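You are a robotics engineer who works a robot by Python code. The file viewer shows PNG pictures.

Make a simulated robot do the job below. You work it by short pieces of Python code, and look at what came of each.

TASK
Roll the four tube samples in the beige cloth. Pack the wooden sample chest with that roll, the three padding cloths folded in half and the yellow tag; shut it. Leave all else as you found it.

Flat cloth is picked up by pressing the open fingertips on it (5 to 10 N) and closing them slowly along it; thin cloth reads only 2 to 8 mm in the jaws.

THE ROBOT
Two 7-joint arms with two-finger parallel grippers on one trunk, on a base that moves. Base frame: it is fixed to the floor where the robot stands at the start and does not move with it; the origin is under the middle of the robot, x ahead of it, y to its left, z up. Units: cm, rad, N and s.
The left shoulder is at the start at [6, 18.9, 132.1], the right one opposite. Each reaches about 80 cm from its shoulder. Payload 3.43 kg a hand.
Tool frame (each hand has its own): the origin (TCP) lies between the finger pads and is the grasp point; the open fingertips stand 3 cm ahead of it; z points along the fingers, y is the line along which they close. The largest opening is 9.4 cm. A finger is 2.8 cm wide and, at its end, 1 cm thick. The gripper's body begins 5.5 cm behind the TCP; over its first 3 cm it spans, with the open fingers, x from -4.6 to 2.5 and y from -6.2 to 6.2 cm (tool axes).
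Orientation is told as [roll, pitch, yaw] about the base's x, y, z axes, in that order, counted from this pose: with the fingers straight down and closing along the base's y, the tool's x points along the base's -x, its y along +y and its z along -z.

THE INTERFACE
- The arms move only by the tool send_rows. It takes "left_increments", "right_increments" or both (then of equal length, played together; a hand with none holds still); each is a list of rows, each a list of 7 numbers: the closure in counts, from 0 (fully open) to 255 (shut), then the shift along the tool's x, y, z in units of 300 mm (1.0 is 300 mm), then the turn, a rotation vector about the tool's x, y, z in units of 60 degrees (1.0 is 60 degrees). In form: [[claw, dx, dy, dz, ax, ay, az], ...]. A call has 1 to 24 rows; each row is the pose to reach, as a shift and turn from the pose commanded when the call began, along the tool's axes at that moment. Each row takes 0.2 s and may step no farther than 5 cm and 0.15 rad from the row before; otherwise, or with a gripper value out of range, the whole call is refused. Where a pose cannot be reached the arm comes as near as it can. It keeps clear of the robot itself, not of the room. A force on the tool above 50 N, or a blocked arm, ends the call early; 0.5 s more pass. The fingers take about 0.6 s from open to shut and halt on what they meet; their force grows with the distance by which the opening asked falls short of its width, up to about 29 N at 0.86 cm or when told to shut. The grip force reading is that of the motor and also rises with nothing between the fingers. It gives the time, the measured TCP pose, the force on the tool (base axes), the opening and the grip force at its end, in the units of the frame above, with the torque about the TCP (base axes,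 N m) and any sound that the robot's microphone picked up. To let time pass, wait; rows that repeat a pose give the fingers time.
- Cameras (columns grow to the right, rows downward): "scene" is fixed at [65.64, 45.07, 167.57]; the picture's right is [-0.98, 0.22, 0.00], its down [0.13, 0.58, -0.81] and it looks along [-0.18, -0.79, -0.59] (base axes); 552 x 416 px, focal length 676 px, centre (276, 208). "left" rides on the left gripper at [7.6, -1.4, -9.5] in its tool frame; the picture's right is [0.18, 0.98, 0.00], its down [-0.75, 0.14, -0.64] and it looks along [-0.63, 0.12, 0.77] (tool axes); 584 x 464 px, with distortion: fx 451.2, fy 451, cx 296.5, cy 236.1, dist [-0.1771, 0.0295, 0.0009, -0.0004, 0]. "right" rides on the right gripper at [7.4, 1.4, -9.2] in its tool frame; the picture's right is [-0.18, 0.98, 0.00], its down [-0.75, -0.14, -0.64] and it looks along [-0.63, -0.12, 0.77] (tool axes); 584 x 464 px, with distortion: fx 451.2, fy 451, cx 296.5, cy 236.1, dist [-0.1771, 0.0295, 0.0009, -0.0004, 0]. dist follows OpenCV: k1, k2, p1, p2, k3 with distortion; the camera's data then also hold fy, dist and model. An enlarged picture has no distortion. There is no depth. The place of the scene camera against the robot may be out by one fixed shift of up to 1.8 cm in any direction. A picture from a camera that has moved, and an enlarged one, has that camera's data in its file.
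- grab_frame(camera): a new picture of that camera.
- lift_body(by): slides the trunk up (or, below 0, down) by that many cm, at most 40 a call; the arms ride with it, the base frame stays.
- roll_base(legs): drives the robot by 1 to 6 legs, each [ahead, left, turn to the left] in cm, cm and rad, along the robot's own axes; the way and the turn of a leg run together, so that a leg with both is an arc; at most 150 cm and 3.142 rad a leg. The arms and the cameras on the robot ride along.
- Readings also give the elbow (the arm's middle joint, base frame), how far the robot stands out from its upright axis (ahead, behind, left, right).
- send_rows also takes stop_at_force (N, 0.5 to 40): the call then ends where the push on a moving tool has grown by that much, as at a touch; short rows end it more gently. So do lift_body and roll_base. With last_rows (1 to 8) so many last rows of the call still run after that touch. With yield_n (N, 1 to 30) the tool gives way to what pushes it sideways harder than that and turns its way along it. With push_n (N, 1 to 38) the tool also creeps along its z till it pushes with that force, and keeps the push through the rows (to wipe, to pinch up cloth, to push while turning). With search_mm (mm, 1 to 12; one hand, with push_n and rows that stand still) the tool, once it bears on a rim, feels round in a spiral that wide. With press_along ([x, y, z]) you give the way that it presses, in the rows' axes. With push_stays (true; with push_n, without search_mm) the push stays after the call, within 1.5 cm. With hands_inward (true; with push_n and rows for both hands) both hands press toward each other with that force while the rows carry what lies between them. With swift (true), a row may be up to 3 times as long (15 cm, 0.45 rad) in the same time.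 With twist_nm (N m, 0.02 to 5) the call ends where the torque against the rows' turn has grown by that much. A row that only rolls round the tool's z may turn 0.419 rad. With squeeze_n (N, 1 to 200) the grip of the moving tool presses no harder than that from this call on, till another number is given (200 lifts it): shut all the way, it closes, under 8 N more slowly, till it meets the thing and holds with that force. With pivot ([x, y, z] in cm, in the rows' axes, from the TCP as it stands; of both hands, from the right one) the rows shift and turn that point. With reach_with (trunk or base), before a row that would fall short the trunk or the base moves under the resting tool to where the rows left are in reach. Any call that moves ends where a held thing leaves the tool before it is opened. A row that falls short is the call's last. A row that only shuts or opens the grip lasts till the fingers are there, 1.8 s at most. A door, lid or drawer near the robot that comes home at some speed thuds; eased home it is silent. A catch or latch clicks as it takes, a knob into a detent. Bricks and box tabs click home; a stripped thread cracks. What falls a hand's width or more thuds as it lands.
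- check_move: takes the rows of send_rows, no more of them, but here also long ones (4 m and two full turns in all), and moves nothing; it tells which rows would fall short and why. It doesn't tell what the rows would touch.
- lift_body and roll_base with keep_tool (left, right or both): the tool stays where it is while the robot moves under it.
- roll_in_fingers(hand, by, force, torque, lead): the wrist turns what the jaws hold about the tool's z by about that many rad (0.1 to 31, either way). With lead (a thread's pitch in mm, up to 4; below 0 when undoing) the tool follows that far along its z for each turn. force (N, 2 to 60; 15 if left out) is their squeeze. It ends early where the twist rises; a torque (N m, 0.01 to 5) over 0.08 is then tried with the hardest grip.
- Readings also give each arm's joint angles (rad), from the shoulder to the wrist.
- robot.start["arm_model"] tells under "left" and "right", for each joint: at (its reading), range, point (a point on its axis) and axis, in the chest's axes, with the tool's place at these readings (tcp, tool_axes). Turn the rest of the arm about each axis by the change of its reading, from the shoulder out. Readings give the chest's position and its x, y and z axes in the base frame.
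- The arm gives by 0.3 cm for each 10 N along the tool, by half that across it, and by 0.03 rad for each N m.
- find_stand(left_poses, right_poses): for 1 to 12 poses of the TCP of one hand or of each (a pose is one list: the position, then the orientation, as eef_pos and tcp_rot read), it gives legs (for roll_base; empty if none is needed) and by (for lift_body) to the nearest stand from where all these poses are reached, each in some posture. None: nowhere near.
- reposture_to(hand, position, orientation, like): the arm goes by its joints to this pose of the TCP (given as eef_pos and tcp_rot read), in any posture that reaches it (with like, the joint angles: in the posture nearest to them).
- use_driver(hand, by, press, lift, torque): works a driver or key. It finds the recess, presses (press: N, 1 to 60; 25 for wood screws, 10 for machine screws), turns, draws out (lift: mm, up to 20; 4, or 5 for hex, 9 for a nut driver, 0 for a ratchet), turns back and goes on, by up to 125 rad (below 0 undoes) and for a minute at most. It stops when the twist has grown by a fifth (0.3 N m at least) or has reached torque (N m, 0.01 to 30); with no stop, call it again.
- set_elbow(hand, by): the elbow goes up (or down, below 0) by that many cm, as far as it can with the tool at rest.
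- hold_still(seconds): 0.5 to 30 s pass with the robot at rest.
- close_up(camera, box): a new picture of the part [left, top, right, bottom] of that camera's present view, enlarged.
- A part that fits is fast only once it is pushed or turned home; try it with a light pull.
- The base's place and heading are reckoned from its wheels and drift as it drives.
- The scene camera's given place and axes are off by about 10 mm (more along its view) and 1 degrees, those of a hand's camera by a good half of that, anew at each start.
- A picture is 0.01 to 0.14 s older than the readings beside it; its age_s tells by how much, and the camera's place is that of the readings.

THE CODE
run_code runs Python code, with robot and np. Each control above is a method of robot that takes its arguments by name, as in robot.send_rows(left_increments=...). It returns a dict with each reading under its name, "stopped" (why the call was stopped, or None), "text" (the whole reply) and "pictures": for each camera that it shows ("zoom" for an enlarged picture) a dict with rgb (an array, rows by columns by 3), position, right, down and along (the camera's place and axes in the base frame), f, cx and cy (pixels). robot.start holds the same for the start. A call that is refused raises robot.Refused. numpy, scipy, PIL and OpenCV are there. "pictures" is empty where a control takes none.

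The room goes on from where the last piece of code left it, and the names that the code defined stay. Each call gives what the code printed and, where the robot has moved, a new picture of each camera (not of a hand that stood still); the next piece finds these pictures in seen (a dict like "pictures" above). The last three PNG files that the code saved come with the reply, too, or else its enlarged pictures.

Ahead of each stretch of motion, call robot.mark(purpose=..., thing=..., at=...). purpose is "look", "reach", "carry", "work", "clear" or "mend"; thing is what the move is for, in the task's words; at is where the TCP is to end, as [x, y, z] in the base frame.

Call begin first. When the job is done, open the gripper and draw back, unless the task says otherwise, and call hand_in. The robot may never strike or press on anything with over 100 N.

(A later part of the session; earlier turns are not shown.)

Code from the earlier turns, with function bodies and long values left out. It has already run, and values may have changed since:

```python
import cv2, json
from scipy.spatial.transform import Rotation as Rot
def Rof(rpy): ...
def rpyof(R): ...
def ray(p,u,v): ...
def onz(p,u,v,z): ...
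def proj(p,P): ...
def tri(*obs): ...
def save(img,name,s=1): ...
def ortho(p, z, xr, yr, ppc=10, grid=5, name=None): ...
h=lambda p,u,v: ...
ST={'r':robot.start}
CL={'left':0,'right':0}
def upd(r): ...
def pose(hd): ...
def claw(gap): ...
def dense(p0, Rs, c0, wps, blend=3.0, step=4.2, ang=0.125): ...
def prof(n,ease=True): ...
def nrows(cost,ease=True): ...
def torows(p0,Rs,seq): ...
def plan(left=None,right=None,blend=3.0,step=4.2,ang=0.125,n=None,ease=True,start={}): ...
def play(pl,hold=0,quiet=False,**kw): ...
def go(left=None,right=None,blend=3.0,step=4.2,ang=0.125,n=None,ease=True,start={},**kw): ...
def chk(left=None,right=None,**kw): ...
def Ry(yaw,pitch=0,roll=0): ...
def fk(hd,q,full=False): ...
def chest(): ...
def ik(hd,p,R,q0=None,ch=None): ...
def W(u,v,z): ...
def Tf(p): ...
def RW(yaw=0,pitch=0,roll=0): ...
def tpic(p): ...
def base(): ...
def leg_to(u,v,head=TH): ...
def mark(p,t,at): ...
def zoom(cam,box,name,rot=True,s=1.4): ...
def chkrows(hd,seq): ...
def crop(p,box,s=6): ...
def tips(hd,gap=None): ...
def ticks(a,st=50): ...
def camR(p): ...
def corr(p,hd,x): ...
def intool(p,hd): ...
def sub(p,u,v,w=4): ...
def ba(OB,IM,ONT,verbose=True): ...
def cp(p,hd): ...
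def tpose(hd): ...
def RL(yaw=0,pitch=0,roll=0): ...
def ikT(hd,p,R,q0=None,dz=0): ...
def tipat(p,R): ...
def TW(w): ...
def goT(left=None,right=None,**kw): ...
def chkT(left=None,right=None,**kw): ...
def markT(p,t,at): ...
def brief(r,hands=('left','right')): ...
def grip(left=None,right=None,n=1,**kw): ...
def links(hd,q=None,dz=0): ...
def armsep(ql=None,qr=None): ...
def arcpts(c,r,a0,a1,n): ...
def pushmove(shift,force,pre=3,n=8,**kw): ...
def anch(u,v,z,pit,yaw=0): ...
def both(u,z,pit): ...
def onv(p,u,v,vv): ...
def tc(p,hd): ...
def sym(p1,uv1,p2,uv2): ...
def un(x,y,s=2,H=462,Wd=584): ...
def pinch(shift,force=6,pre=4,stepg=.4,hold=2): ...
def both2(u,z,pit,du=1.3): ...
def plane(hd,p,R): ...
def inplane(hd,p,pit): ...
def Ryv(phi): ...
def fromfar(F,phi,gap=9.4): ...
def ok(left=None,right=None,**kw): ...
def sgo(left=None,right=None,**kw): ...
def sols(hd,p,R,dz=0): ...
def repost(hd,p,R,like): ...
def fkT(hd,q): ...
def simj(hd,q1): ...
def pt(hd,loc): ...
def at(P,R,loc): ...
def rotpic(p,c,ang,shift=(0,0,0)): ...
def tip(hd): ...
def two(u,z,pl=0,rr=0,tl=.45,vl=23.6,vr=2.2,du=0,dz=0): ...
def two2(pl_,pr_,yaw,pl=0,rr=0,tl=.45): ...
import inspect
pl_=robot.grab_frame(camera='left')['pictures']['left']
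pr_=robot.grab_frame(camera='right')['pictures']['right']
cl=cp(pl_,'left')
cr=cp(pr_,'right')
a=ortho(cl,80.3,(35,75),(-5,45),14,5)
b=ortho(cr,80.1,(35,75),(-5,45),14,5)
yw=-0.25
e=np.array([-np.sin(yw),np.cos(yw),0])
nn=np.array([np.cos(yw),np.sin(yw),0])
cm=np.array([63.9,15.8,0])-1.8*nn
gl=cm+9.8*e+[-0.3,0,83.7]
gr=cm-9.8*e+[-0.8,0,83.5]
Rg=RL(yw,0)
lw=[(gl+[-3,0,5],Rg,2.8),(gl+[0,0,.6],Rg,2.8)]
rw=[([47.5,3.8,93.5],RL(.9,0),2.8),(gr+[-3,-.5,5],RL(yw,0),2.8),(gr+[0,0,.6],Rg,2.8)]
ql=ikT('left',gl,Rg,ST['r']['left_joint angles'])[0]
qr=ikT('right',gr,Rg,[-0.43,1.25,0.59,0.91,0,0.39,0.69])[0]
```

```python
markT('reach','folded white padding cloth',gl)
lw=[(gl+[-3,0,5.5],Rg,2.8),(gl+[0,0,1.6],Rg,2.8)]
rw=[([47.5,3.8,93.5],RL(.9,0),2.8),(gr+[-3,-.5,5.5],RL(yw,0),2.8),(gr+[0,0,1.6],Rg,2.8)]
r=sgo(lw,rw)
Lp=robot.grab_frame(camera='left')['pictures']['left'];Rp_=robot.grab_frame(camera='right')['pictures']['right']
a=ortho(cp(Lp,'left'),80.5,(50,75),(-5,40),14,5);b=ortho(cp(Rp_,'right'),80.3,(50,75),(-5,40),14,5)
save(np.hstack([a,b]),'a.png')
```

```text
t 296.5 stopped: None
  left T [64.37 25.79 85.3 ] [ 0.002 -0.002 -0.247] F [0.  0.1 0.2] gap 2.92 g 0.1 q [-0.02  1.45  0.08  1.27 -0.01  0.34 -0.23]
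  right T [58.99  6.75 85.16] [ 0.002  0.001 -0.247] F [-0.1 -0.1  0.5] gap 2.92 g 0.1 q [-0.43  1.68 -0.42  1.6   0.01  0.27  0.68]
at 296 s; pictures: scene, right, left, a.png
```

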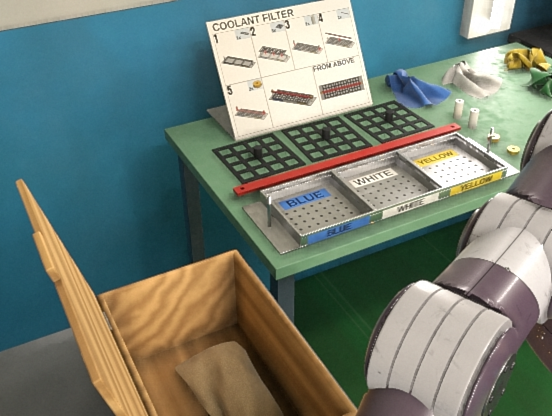

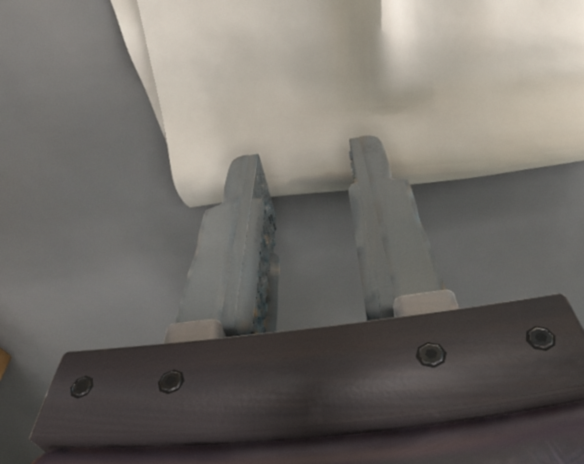

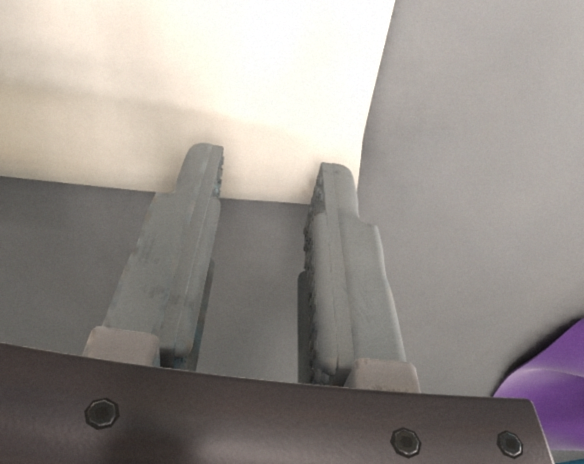

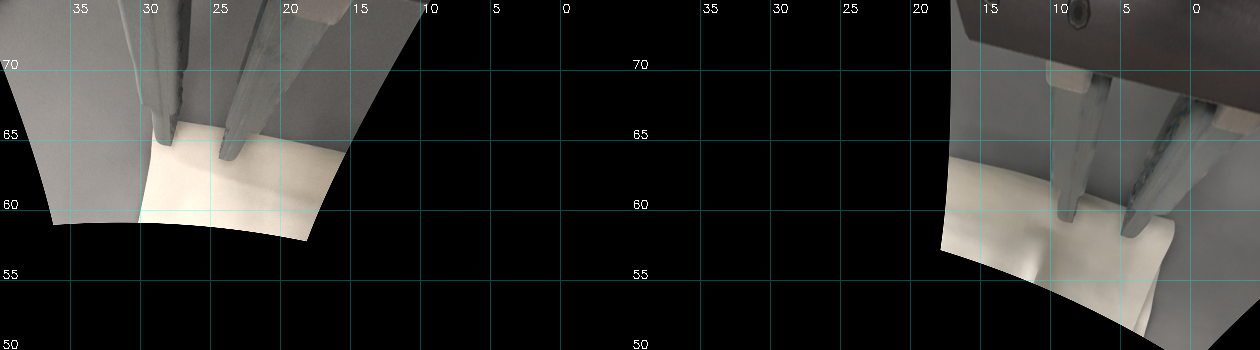

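```python
gl2=gl-0.9*e+[0,0,.1];gr2=gr-0.2*nn-0.2*e+[0,0,.1]
r=sgo([(gl2,Rg,2.8)],[(gr2,Rg,2.8)])
markT('work','pinch the folded white padding cloth',gl2-1.3*e)
r=pinch({'left':-1.3*e,'right':1.3*e})
```

```text
t 297.2 stopped: None
  left T [64.04 24.84 83.8 ] [ 0.001  0.002 -0.256] F [-0.4  0.5  0.4] gap 2.62 g 0.1 q [-0.04  1.5   0.08  1.23 -0.01  0.34 -0.22]
  right T [58.7   6.68 83.62] [-0.002 -0.005 -0.254] F [-0.1 -0.2  0.4] gap 2.65 g 0.1 q [-0.44  1.72 -0.4   1.56 -0.02  0.26  0.72]
t 300.0 stopped: None
  left T [63.76 23.61 83.47] [ 0.009  0.002 -0.26 ] F [0.5 1.5 5.7] gap 0.03 g 0.9 q [-0.07  1.5   0.08  1.22 -0.03  0.33 -0.17]
  right T [59.09  7.9  83.  ] [-0.002 -0.002 -0.251] F [-0.4 -1.5  5.5] gap 0.0 g 22.8 q [-0.46  1.75 -0.4   1.48 -0.01  0.3   0.73]
at 300 s; pictures: scene, right, left
```

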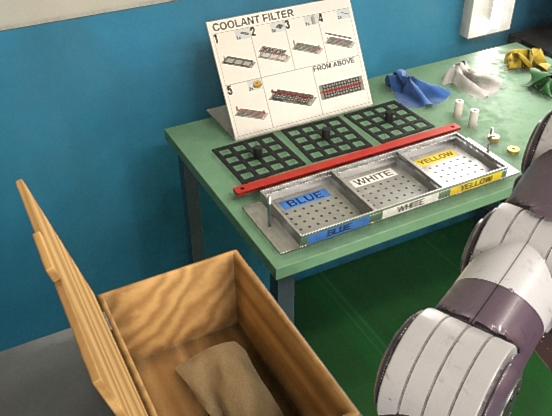

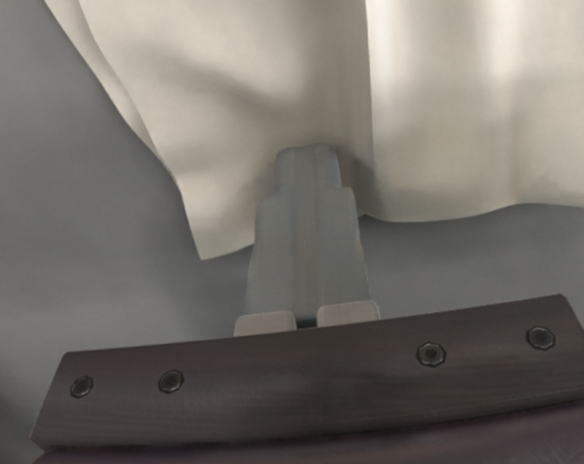

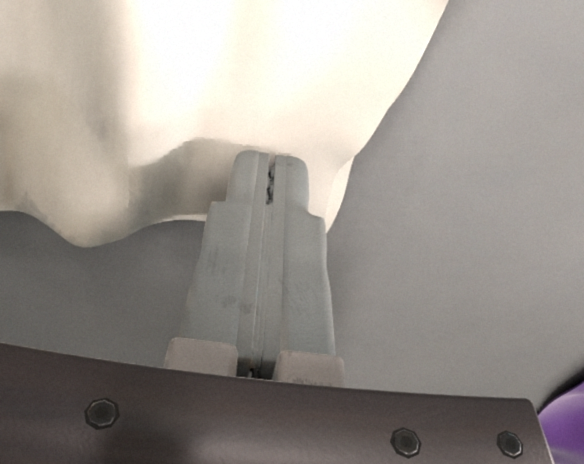

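```python
a=ortho(cp(seen['left'],'left'),80.4,(50,72),(-5,35),16,5);b=ortho(cp(seen['right'],'right'),80.2,(50,72),(-5,35),16,5)
save(np.hstack([a,b]),'a.png')
```

```text
at 300 s; pictures: a.png
```

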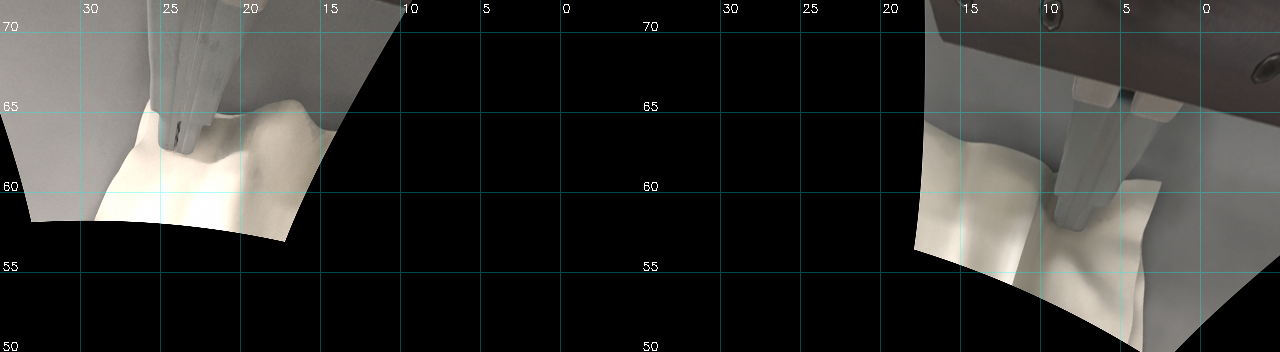

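```python
markT('mend','smooth the folded white padding cloth',tpose('left')[0]+2.7*e)
r=pushmove({'left':2.7*e,'right':-2.0*e},4,pre=1,n=5)
pl0,_=tpose('left');pr0,_=tpose('right')
hl=np.array([51.0,24.6,92.0]);hr=np.array([46.0,8.0,92.0])
markT('reach','open edge of the folded white padding cloth',hl-[0,0,8])
r=sgo([(pl0+[0,0,3],Rg,0),(hl,Rg,3.6)],[(pr0+[0,0,3],Rg,0),(hr,Rg,3.6)],blend=2)
Lp=robot.grab_frame(camera='left')['pictures']['left'];Rp_=robot.grab_frame(camera='right')['pictures']['right']
a=ortho(cp(Lp,'left'),80.4,(38,72),(-5,40),14,5);b=ortho(cp(Rp_,'right'),80.2,(38,72),(-5,40),14,5)
save(np.hstack([a,b]),'a.png')
```

```text
t 301.7 stopped: None
  left T [64.34 26.17 83.49] [ 0.003  0.    -0.258] F [-0.  -2.   3.6] gap 0.0 g 0.1 q [-0.01  1.52  0.08  1.2  -0.01  0.35 -0.24]
  right T [58.64  6.05 82.99] [ 0.002 -0.003 -0.249] F [0.  2.  4.9] gap 0.0 g 22.4 q [-0.42  1.72 -0.38  1.55 -0.    0.25  0.68]
t 303.4 stopped: None
  left T [51.03 24.61 91.83] [ 0.    -0.004 -0.251] F [-0.1  0.2  0.1] gap 3.6 g 0.1 q [-0.06  1.01  0.35  1.87  0.01 -0.09 -0.2 ]
  right T [45.89  8.   91.85] [-0.    -0.004 -0.258] F [ 0.1 -0.2  0.4] gap 3.64 g 0.0 q [-0.65  1.32 -0.26  2.16  0.04 -0.09  0.88]
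at 303 s; pictures: scene, right, left, a.png
```

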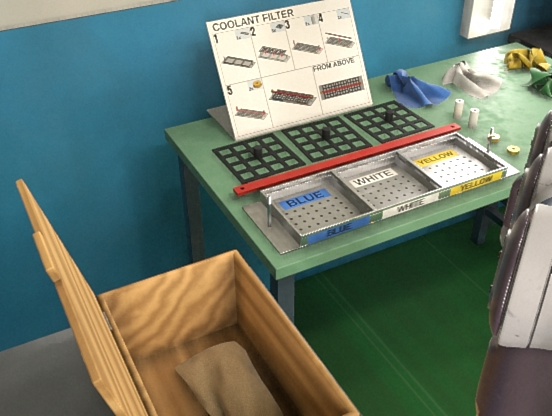

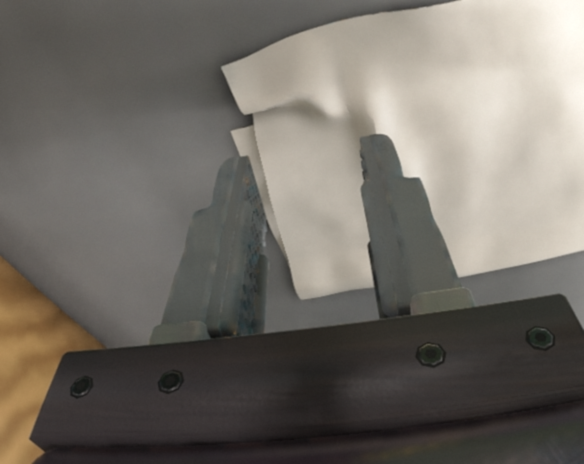

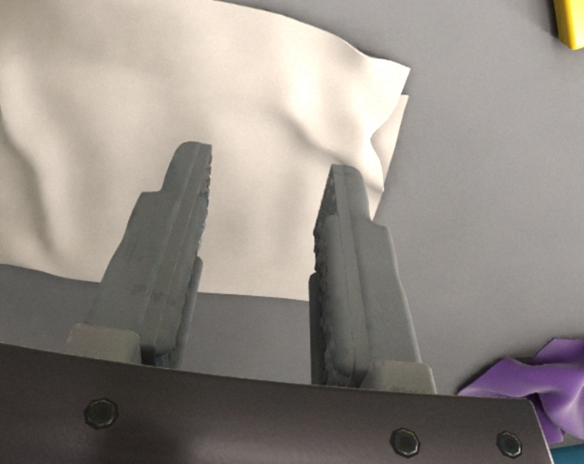

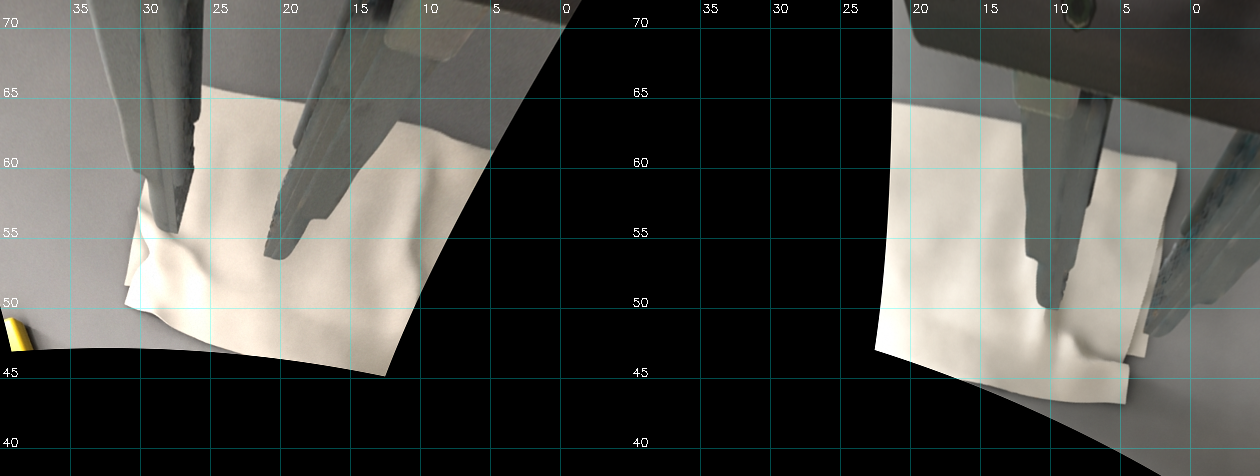

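```python
def enh(im,s=25,g=6):
    f=im.astype(np.float32).mean(2);m=(f>140).astype(np.float32)
    bl=cv2.GaussianBlur(f*m,(0,0),s)/np.maximum(cv2.GaussianBlur(m,(0,0),s),1e-3)
    o=np.clip(128+g*(cv2.GaussianBlur(f,(0,0),1.5)-bl),0,255);return np.repeat(o[...,None],3,2).astype(np.uint8)
def gridon(im,xr,yr,ppc,grid=5):
    im=im.copy();H_,W_=im.shape[:2]
    for x in np.arange(np.ceil(xr[0]/grid)*grid,xr[1],grid):
        r_=int((xr[1]-x)*ppc);cv2.line(im,(0,r_),(W_,r_),(0,255,255),1);cv2.putText(im,'%g'%x,(2,r_-2),0,.4,(255,0,0),1)
    for y in np.arange(np.ceil(yr[0]/grid)*grid,yr[1],grid):
        c_=int((yr[1]-y)*ppc);cv2.line(im,(c_,0),(c_,H_),(0,255,255),1);cv2.putText(im,'%g'%y,(c_+2,12),0,.4,(255,0,0),1)
    return im
xr,yr=(41,60),(0,34)
a=ortho(cp(Lp,'left'),80.4,xr,yr,20,0);b=ortho(cp(Rp_,'right'),80.2,xr,yr,20,0)
save(np.hstack([gridon(enh(a),xr,yr,20),gridon(enh(b),xr,yr,20)]),'a.png')
```

```text
at 303 s; pictures: a.png
```

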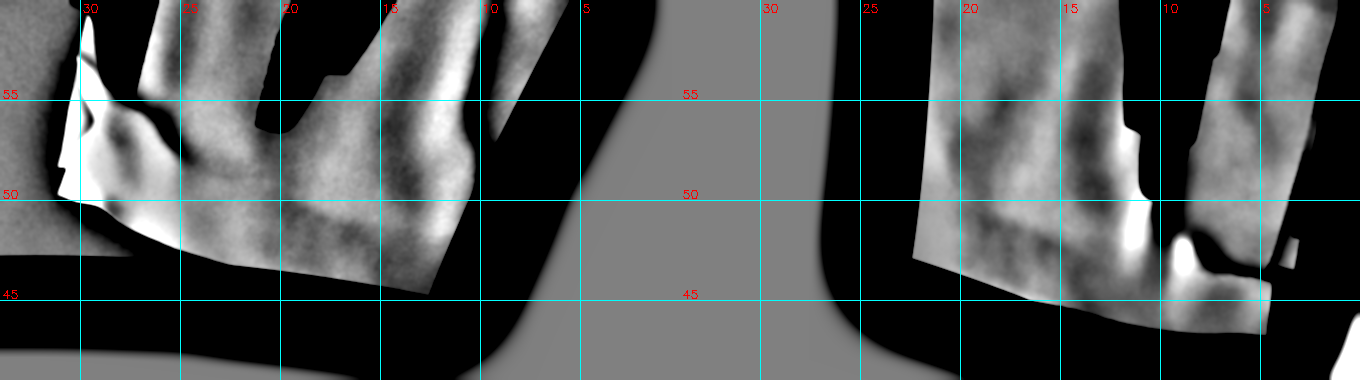

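```python
gl=np.array([49.2,25.5,83.8]);gr=np.array([45.0,8.8,83.6])
markT('reach','top edge of the white padding cloth',gl)
r=sgo([(gl+[0,0,2.5],Rg,3.3),(gl,Rg,3.3)],[(gr+[0,0,2.5],Rg,3.3),(gr,Rg,3.3)],blend=2)
markT('work','square up the fold of the white padding cloth',gl-1.3*e)
r=pinch({'left':-1.3*e,'right':1.3*e},pre=3);print(armsep())
```

```text
t 304.3 stopped: None
  left T [49.18 25.51 83.79] [-0.003  0.003 -0.24 ] F [0.1 0.2 0.6] gap 3.3 g 0.0 q [-0.03  1.25  0.39  1.69 -0.01 -0.18 -0.21]
  right T [45.    8.76 83.64] [-0.002 -0.001 -0.249] F [ 0.1 -0.2  0.2] gap 3.37 g 0.1 q [-0.68  1.56 -0.21  1.93  0.02 -0.14  0.92]
t 307.5 stopped: None
  left T [48.84 24.24 83.36] [ 0.005 -0.002 -0.242] F [0.6 1.7 6.5] gap 0.24 g 10.9 q [-0.08  1.26  0.4   1.67  0.03 -0.19 -0.2 ]
  right T [45.27 10.02 83.07] [-0.003  0.003 -0.247] F [-1.1 -1.7  7.5] gap 0.24 g 28.8 q [-0.7   1.58 -0.22  1.87 -0.01 -0.09  0.96]
(np.float64(13.9), array([ 52.,  24., 123.]), array([ 47.,  11., 122.]))
at 307 s; pictures: scene, right, left
```

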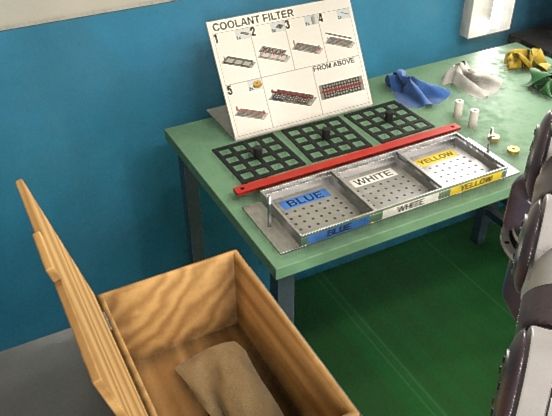

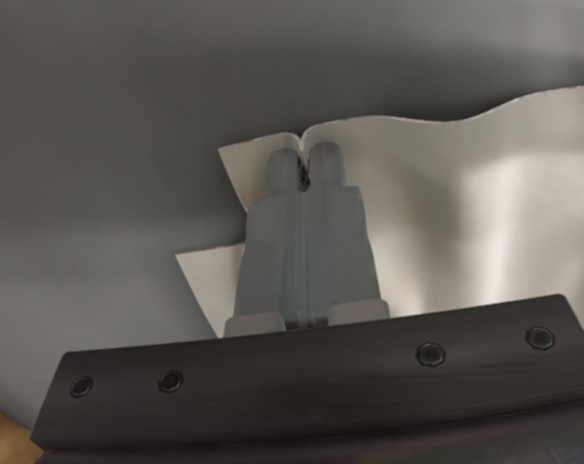

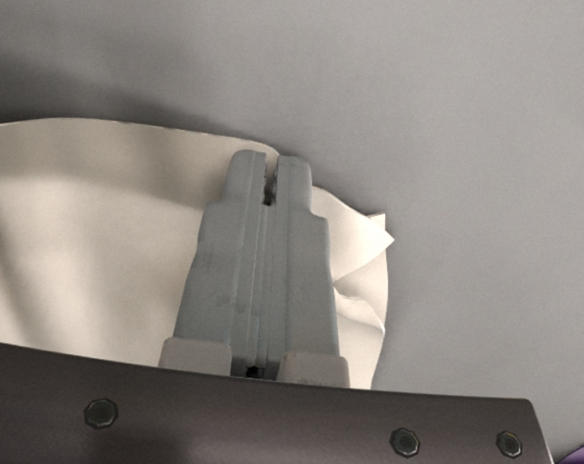

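```python
pl0,_=tpose('left');pr0,_=tpose('right');n2=np.array([.989,-.148,0]);e2=np.array([.148,.989,0])
markT('work','square up the fold of the white padding cloth',pl0+3.3*n2+[0,0,1])
r=sgo([(pl0+[0,0,2.5]+1.0*n2,Rg,0),(pl0+[0,0,5.5]+5.0*n2,RL(-.17),0)],[(pr0+[0,0,2.5]+1.0*n2-.3*e2,Rg,0),(pr0+[0,0,5.5]+5.8*n2-.9*e2,RL(-.17),0)],blend=2,step=2.5)
Lp=robot.grab_frame(camera='left')['pictures']['left'];Rp_=robot.grab_frame(camera='right')['pictures']['right']
a=ortho(cp(Lp,'left'),80.3,(42,66),(-2,36),16,5);b=ortho(cp(Rp_,'right'),80.1,(42,66),(-2,36),16,5)
save(np.hstack([a,b]),'a.png')
```

```text
t 309.1 stopped: None
  left T [53.8  23.47 88.68] [-0.002  0.004 -0.172] F [-0.2  0.1  0. ] gap 0.2 g 11.5 q [-0.09  1.19  0.23  1.74 -0.08 -0.02 -0.01]
  right T [50.85  8.27 88.34] [-0.002  0.002 -0.171] F [ 0.1 -0.1  0.2] gap 0.24 g 29.2 q [-0.57  1.45 -0.25  1.9  -0.02  0.04  0.76]
at 309 s; pictures: scene, right, left, a.png
```

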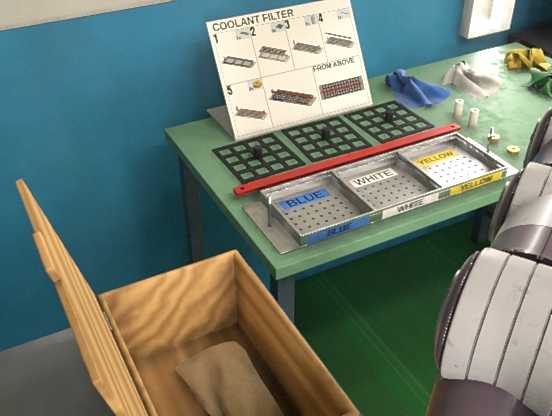

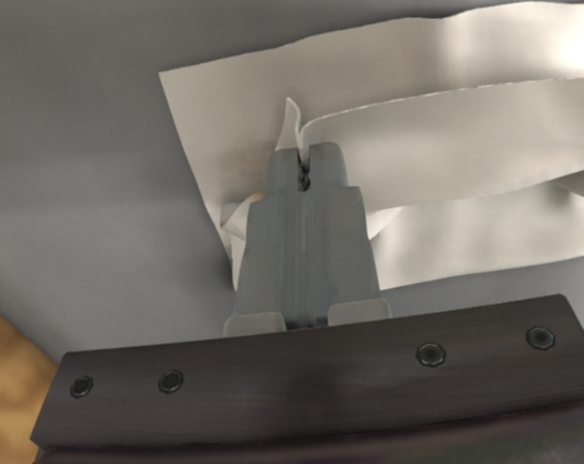

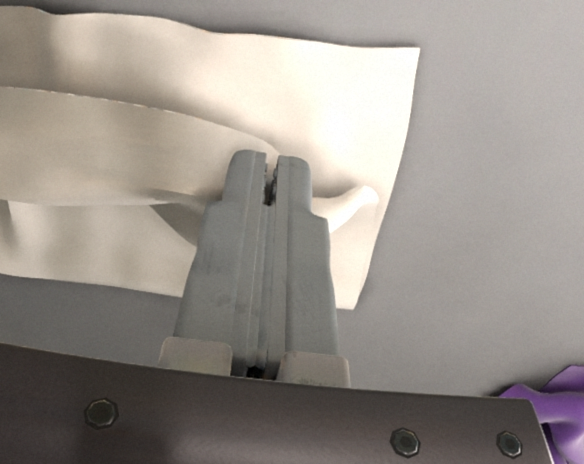

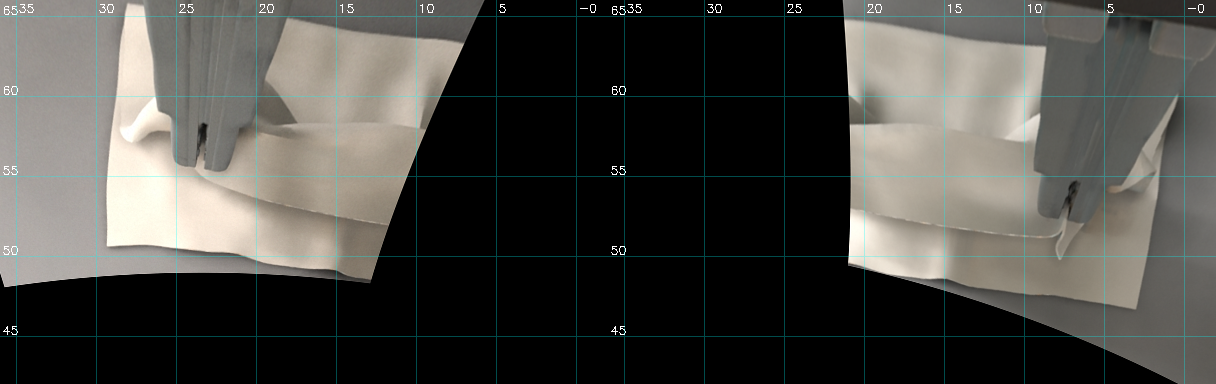

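```python
Rg=RL(-.16)
lw=[([53.2,23.9,87.4],Rg,0),([52.2,21.6,84.6],Rg,0),([52.0,23.1,84.1],Rg,0)]
rw=[([50.6,8.7,88.0],Rg,0),([49.8,6.3,86.4],Rg,0),([49.7,8.2,83.9],Rg,0)]
r=sgo(lw,rw,blend=.8,step=1.6)
r=sgo([([52.1,24.0,84.4],Rg,3.8)],[([49.55,7.4,84.2],Rg,3.8)],n=4)
Lp=robot.grab_frame(camera='left')['pictures']['left'];Rp_=robot.grab_frame(camera='right')['pictures']['right']
a=ortho(cp(Lp,'left'),80.5,(42,66),(-2,36),16,5);b=ortho(cp(Rp_,'right'),80.3,(42,66),(-2,36),16,5)
save(np.hstack([a,b]),'a.png')
```

```text
t 311.1 stopped: None
  left T [52.   23.08 84.1 ] [-0.004  0.005 -0.164] F [-0.3  0.3  0.6] gap 0.2 g 11.2 q [-0.1   1.31  0.26  1.66 -0.03 -0.09 -0.04]
  right T [49.74  8.21 83.87] [ 0.001 -0.002 -0.162] F [-0.2 -0.4  0.2] gap 0.24 g 28.7 q [-0.58  1.57 -0.22  1.8  -0.   -0.02  0.76]
t 312.2 stopped: None
  left T [52.12 24.07 84.38] [-0.004 -0.002 -0.156] F [-0.1  0.4  0.3] gap 3.81 g 0.1 q [-0.08  1.3   0.27  1.66 -0.03 -0.1  -0.06]
  right T [49.65  7.39 84.23] [ 0.002  0.    -0.157] F [-0.1 -0.2  0.3] gap 3.84 g 0.0 q [-0.56  1.55 -0.21  1.83 -0.03 -0.03  0.76]
at 312 s; pictures: scene, right, left, a.png
```

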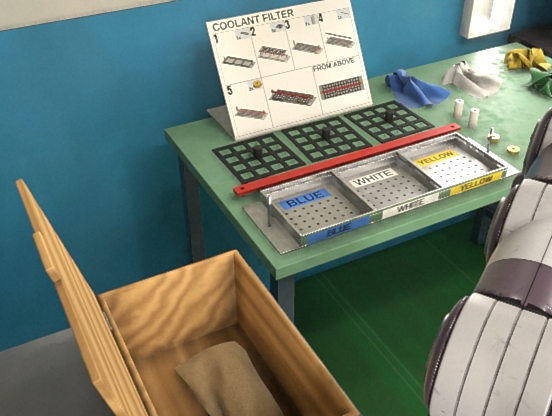

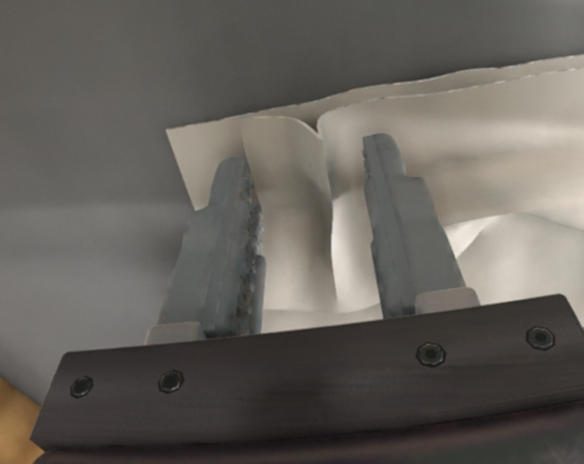

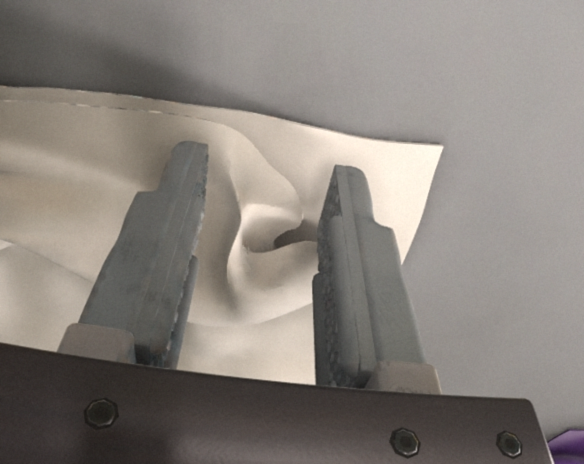

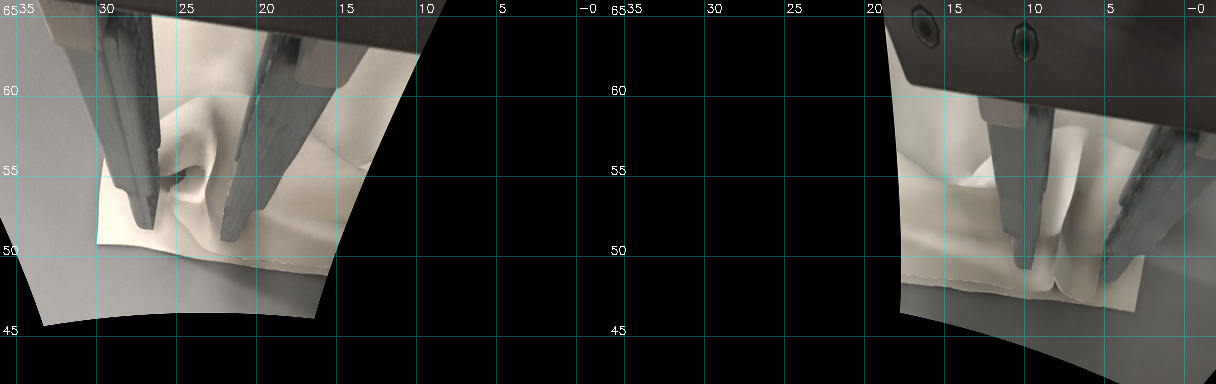

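```python
z1=zoom('left',[150,80,470,334],'a.png',True,1.6);z2=zoom('right',[150,40,584,385],'b.png',True,1.6)
```

```text
at 312 s; pictures: a.png, b.png
```

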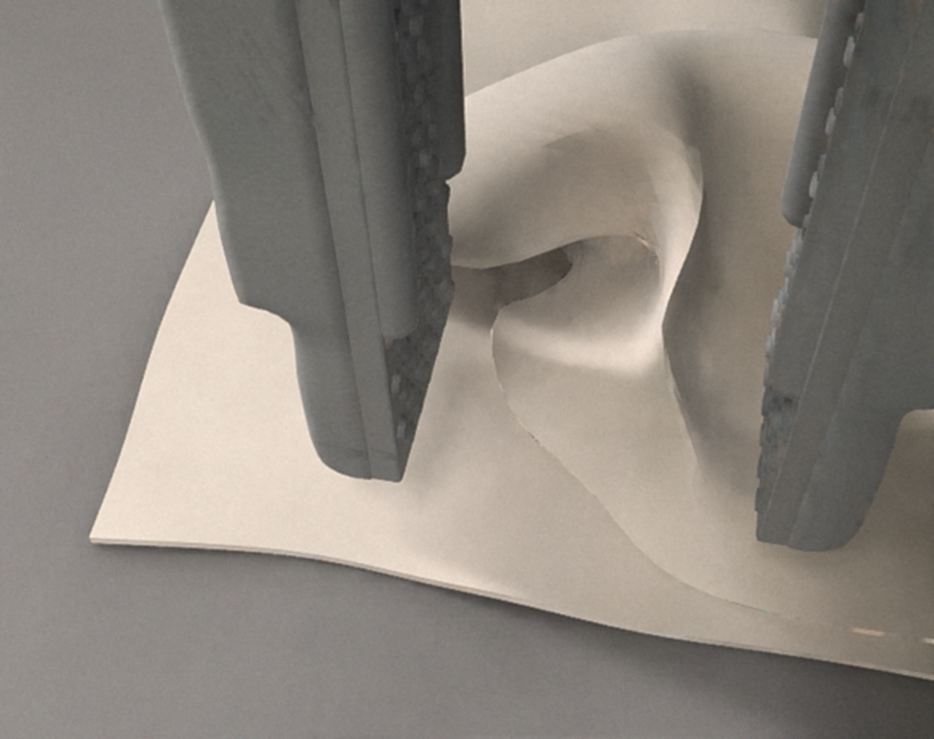

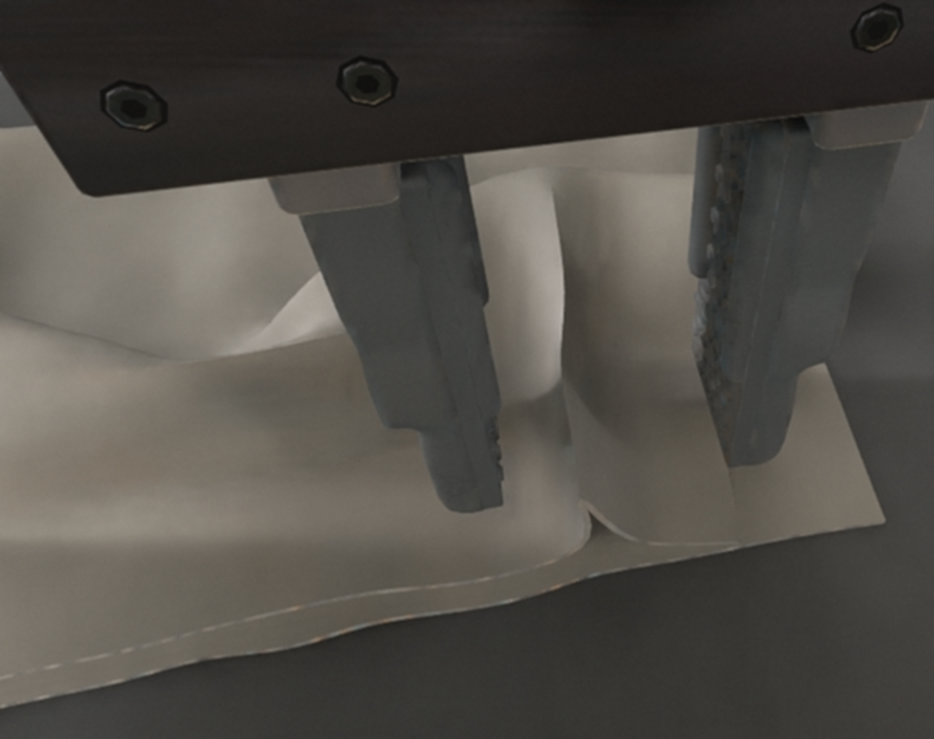

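```python
cz=cp(z1,'left');print(z1['rgb'].shape)
for nm,(x,y),zz in (('corner',(497,308),80.6),('edge',(495,345),80.7),('edge',(530,435),80.6),('edge',(680,580),80.5),('apex',(700,490),81),('ridge',(620,365),81.5),('side',(570,265),80.6),('lowcorner',(92,541),80.3),('lowedge',(680,637),80.3)):
    print(nm,onz(cz,*un(x,y,1.6,z1['rgb'].shape[0],z1['rgb'].shape[1]),zz).round(2))
print(tpose('left')[0],tpose('right')[0],ST['r']['clock'])
```

```text
(462, 584, 3)
corner [54.24 25.37 80.6 ]
edge [53.55 25.37 80.7 ]
edge [52.27 24.9  80.6 ]
edge [50.45 23.17 80.5 ]
apex [51.33 22.94 81.  ]
ridge [52.7  23.85 81.5 ]
side [55.01 24.4  80.6 ]
lowcorner [50.84 30.   80.3 ]
lowedge [49.86 23.18 80.3 ]
[52.119 24.068 84.38 ] [49.648  7.387 84.23 ] 312.2
at 312 s; pictures: none, as the robot has not moved
```

```python
def fingR(yaw,roll): return Rot.from_euler('z',yaw).as_matrix()@RL(0,0,roll)
def atf(P,R,y): return np.array(P,float)-R@np.array([0,y,3.0])   # TCP for a fingertip point at tool y
Rg=RL(-.16)
Rf0=fingR(-.45,-.22);print(Rf0.round(2))
f0=np.array([53.45,24.65,81.2])
pf0=atf(f0,Rf0,1.9+.6);print(pf0,pf0+Rf0@[0,-2.4,3])
markT('mend','corner of the white padding cloth',pf0)
lw=[(atf([53.0,25.6,82.8],fingR(-.3,-.12),2.5),fingR(-.3,-.12),3.8),(atf(f0+[0,0,1],Rf0,2.5),Rf0,3.8)]
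rw=[([49.2,7.4,83.9],Rg,3.8)]
r=sgo(lw,rw,blend=1,step=2)
markT('work','pinch both layers of the white padding cloth',[49.4,9.1,83.3])
r=pinch({'right':1.7*e2},pre=3,force=7);print(armsep())
z1=zoom('left',[150,60,470,314],'a.png',True,1.4)
```

```text
[[-0.9   0.42 -0.09]
 [ 0.43  0.88 -0.2 ]
 [ 0.   -0.22 -0.98]]
[52.674 23.043 84.673] [51.37  20.344 82.269]
t 313.8 stopped: None
  left T [52.71 23.08 85.66] [-0.217  0.    -0.446] F [-0.5  0.3  0.4] gap 3.81 g 0.1 q [ 0.01  1.52 -0.2   1.86 -1.87 -0.2   1.4 ]
  right T [49.13  7.42 83.9 ] [ 0.002  0.002 -0.157] F [-0.1 -0.2  0.2] gap 3.84 g 0.2 q [-0.57  1.56 -0.2   1.83 -0.02 -0.04  0.76]
t 317.0 stopped: None
  right T [49.4   9.11 83.15] [-0.004  0.003 -0.16 ] F [-0.1 -2.3  7.8] gap 0.37 g 8.8 q [-0.61  1.59 -0.21  1.76 -0.08  0.01  0.85]
(np.float64(14.4), array([53., 23., 86.]), array([49.,  9., 85.]))
at 317 s; pictures: scene, right, left, a.png
```

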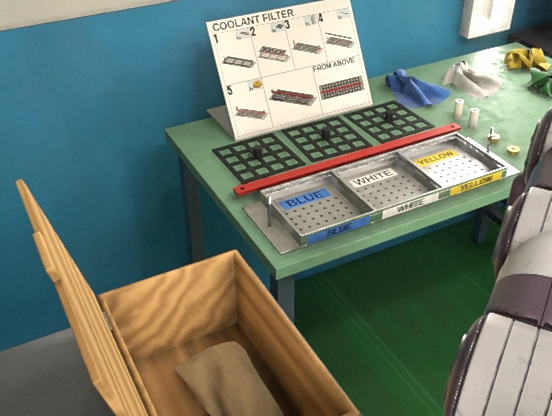

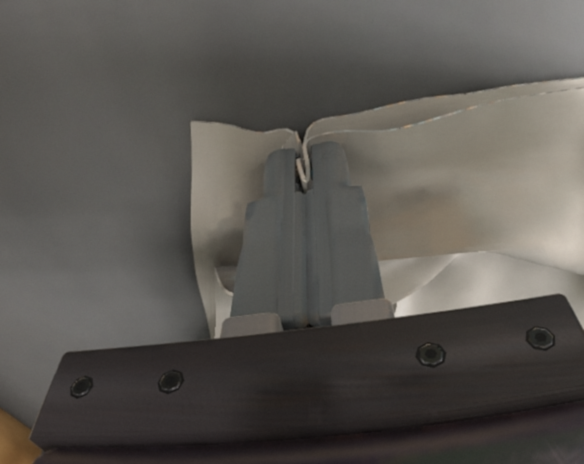

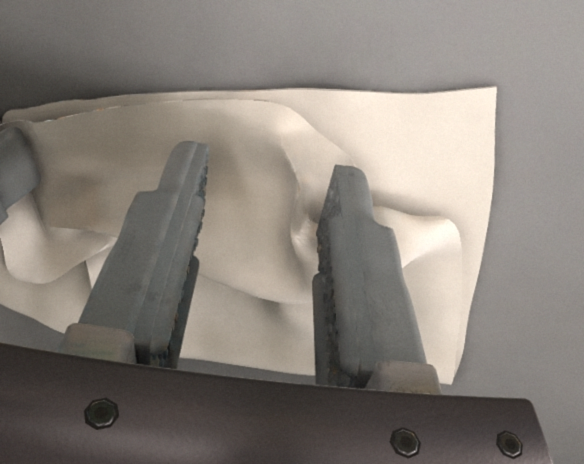

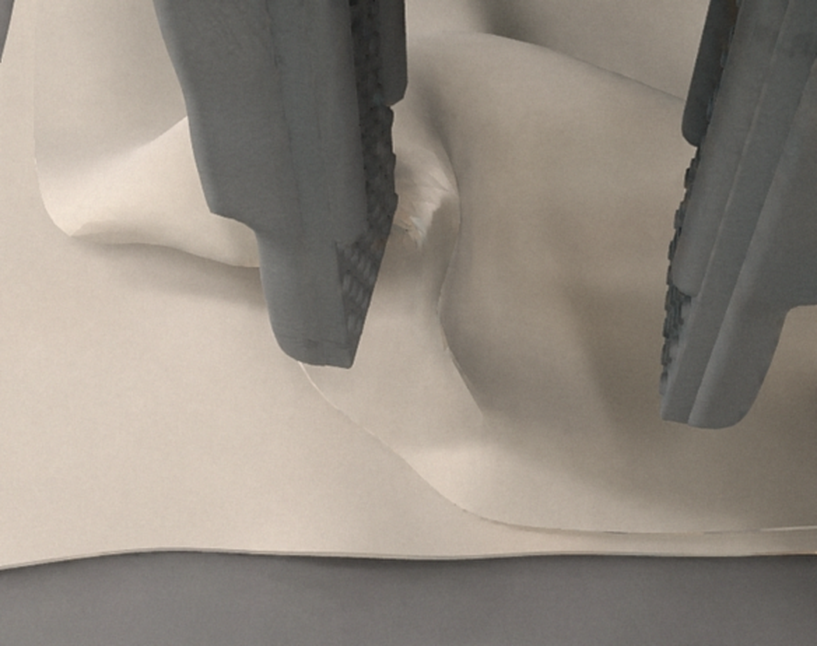

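```python
cz=cp(z1,'left');xr,yr=(47,60),(17,33);im=ortho(cz,80.6,xr,yr,45,1)
def draw(im,P,xr,yr,ppc,col=(255,0,0)):
    q_=np.array([[(yr[1]-p_[1])*ppc,(xr[1]-p_[0])*ppc] for p_ in P]).astype(np.int32);cv2.polylines(im,[q_],True,col,1)
for y0,y1 in ((1.9,2.9),(-1.9,-2.9)):
    draw(im,[pt('left',[x_,y_,3]) for x_,y_ in ((-1.2,y0),(1.2,y0),(1.2,y1),(-1.2,y1))],xr,yr,45)
save(im,'a.png')
Rf1=fingR(-.05,-.22)
lw=[(atf([53.45,24.65,80.5],Rf0,2.5),Rf0,3.8),(atf([51.9,28.8,80.5],Rf1,2.5),Rf1,3.8),([51.9,25.8,85],RL(-.1),3.8)]
chkT(lw,step=1.5,blend=.5)
```

```text
8 every row is in reach
at 317 s; pictures: scene, a.png
```

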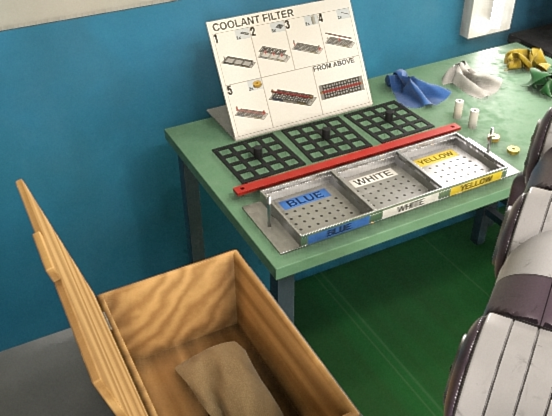

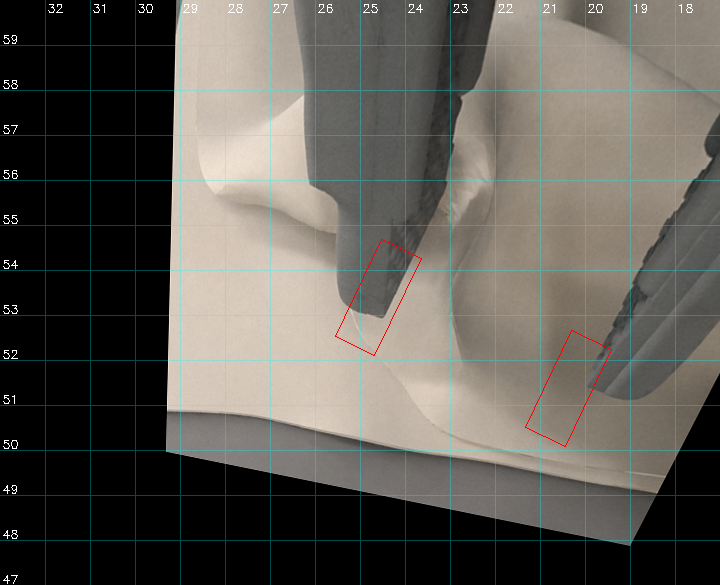

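```python
f0=np.array([53.6,24.55,80.85]);f1=np.array([51.95,28.9,80.85])
markT('mend','corner of the white padding cloth',atf(f1,Rf1,2.5))
r=sgo([(atf(f0,Rf0,2.5),Rf0,3.8)])
def stroke(hd,wps,force,pre=3,n=8,**kw):
    pl=plan(**{hd:TW(wps)},n=n,step=1.5,blend=.5);p0,Rs,seq=pl[hd]
    rows=[[CL[hd],0,0,0,0,0,0]]*pre+torows(p0,Rs,seq)
    r=upd(robot.send_rows(**{hd+'_increments':rows},push_n=force,press_along=[float(x) for x in Rs.T@[0,0,-1.]],**kw));CL[hd]=seq[-1][2];brief(r,[hd]);return r
r=stroke('left',[(atf([52.9,27.0,80.85],fingR(-.25,-.22),2.5),fingR(-.25,-.22),3.8),(atf(f1,Rf1,2.5),Rf1,3.8)],3)
z1=zoom('left',[150,60,470,314],'a.png',True,1.4)
```

```text
t 317.6 stopped: None
  left T [52.81 22.88 84.31] [-0.218  0.002 -0.455] F [-0.1  0.4  1.1] gap 3.81 g 0.1 q [ 0.01  1.56 -0.2   1.81 -1.91 -0.2   1.44]
t 320.3 stopped: None
  left T [51.91 27.12 83.89] [-0.222  0.002 -0.047] F [ 0.1 -1.7  2.8] gap 3.77 g 0.1 q [ 0.16  1.53 -0.12  1.84 -1.3  -0.22  1.07]
at 320 s; pictures: scene, left, a.png
```

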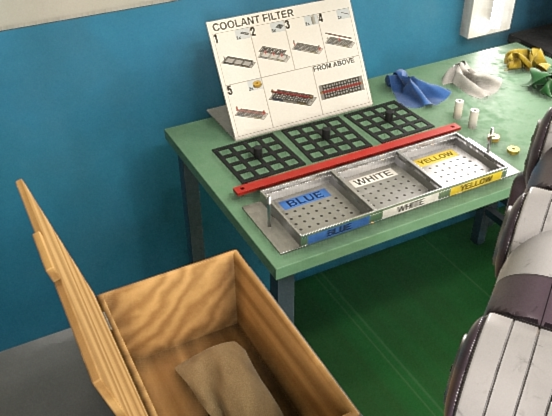

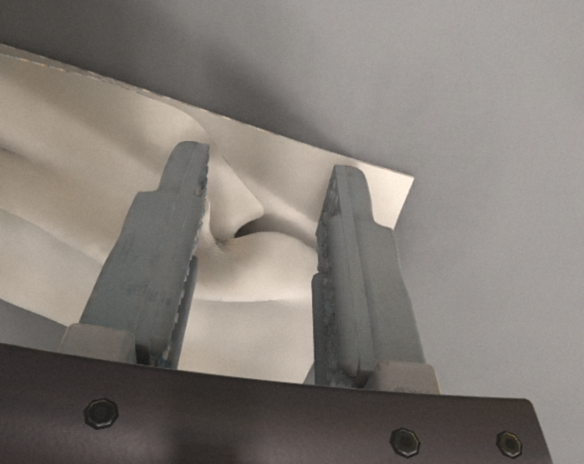

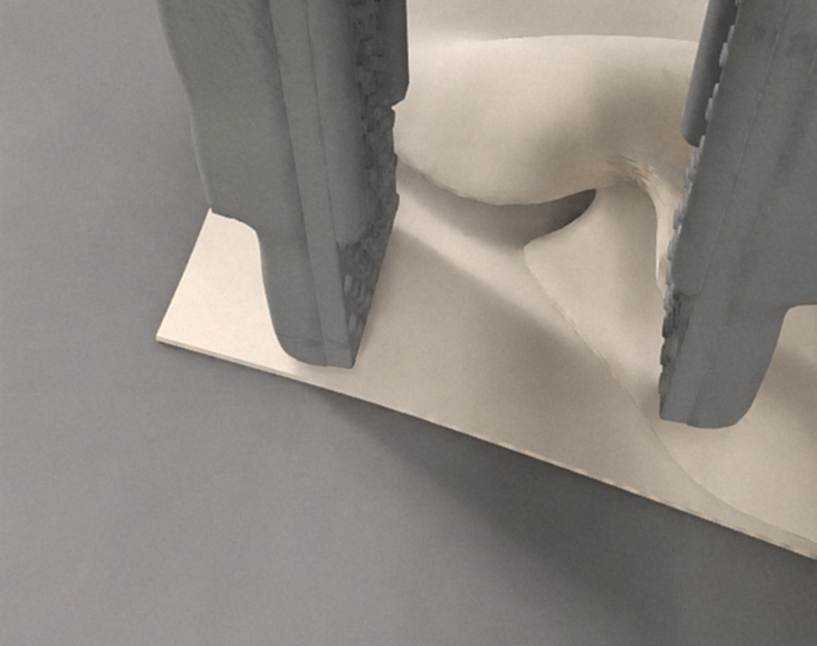

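```python
zA=z1;pA_=cp(zA,'left')
markT('mend','corner of the white padding cloth',[54.3,25,85])
p0,R0_=tpose('left')
r=sgo([(p0+[0,0,2.2],R0_,3.8),([53.6,25.4,86.8],RL(-.1),3.0)],blend=1,step=2)
zB=zoom('left',[150,60,470,314],'a.png',True,1.4)
```

```text
t 322.2 stopped: None
  left T [53.39 25.38 86.66] [ 0.    -0.002 -0.1  ] F [-0.1  0.1  0.4] gap 3.09 g 0.0 q [-0.04  1.1   0.53  1.5  -0.59  0.    0.51]
at 322 s; pictures: scene, left, a.png
```

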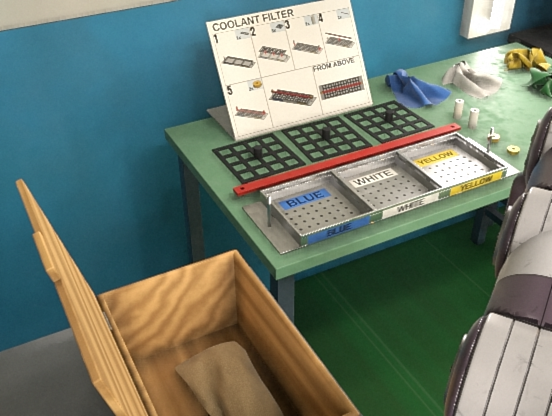

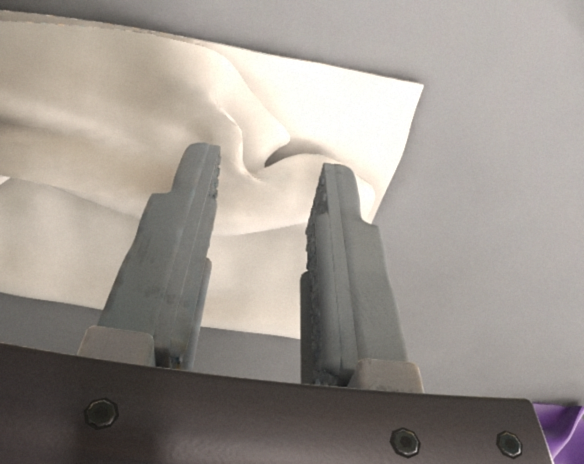

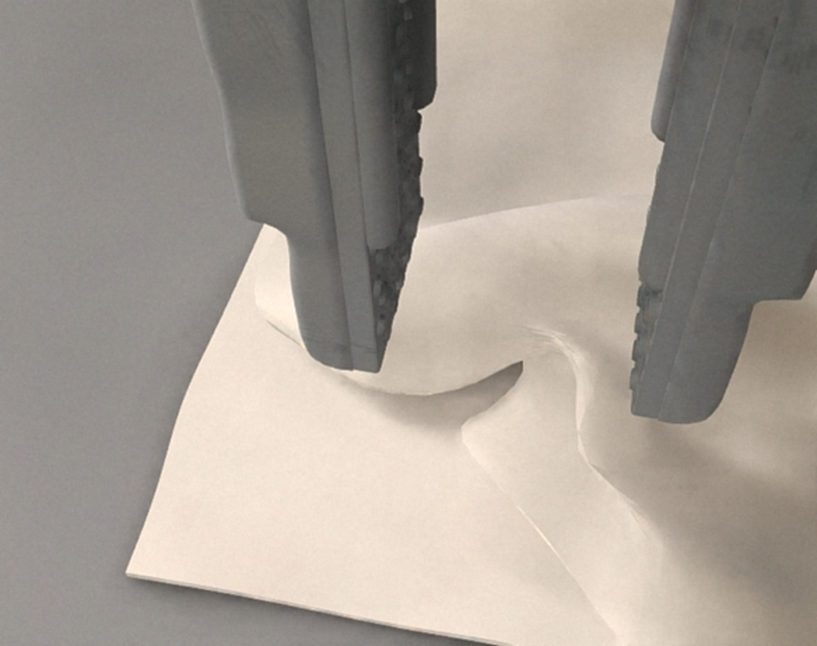

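```python
pB_=cp(zB,'left');U=lambda x,y:un(x,y,1.4)
for nm,a_,b_ in (('corner',(525,250),(462,428)),('apex',(630,170),(545,337)),('notch',(597,190),(523,362)),('low',(158,340),(127,574)),('archlow',(510,205),(425,395))):
    print(nm,tri((pA_,*U(*a_)),(pB_,*U(*b_))))
xr,yr=(47,68),(12,33);save(ortho(pB_,81,xr,yr,35,1),'a.png')
```

```text
corner (array([53.705, 26.298, 79.691]), [0.06, 0.06])
apex (array([54.869, 25.044, 80.771]), [0.06, 0.06])
notch (array([54.682, 25.39 , 80.307]), [0.09, 0.09])
low (array([50.929, 31.151, 79.475]), [0.03, 0.03])
archlow (array([53.573, 26.856, 80.864]), [0.03, 0.03])
at 322 s; pictures: a.png
```

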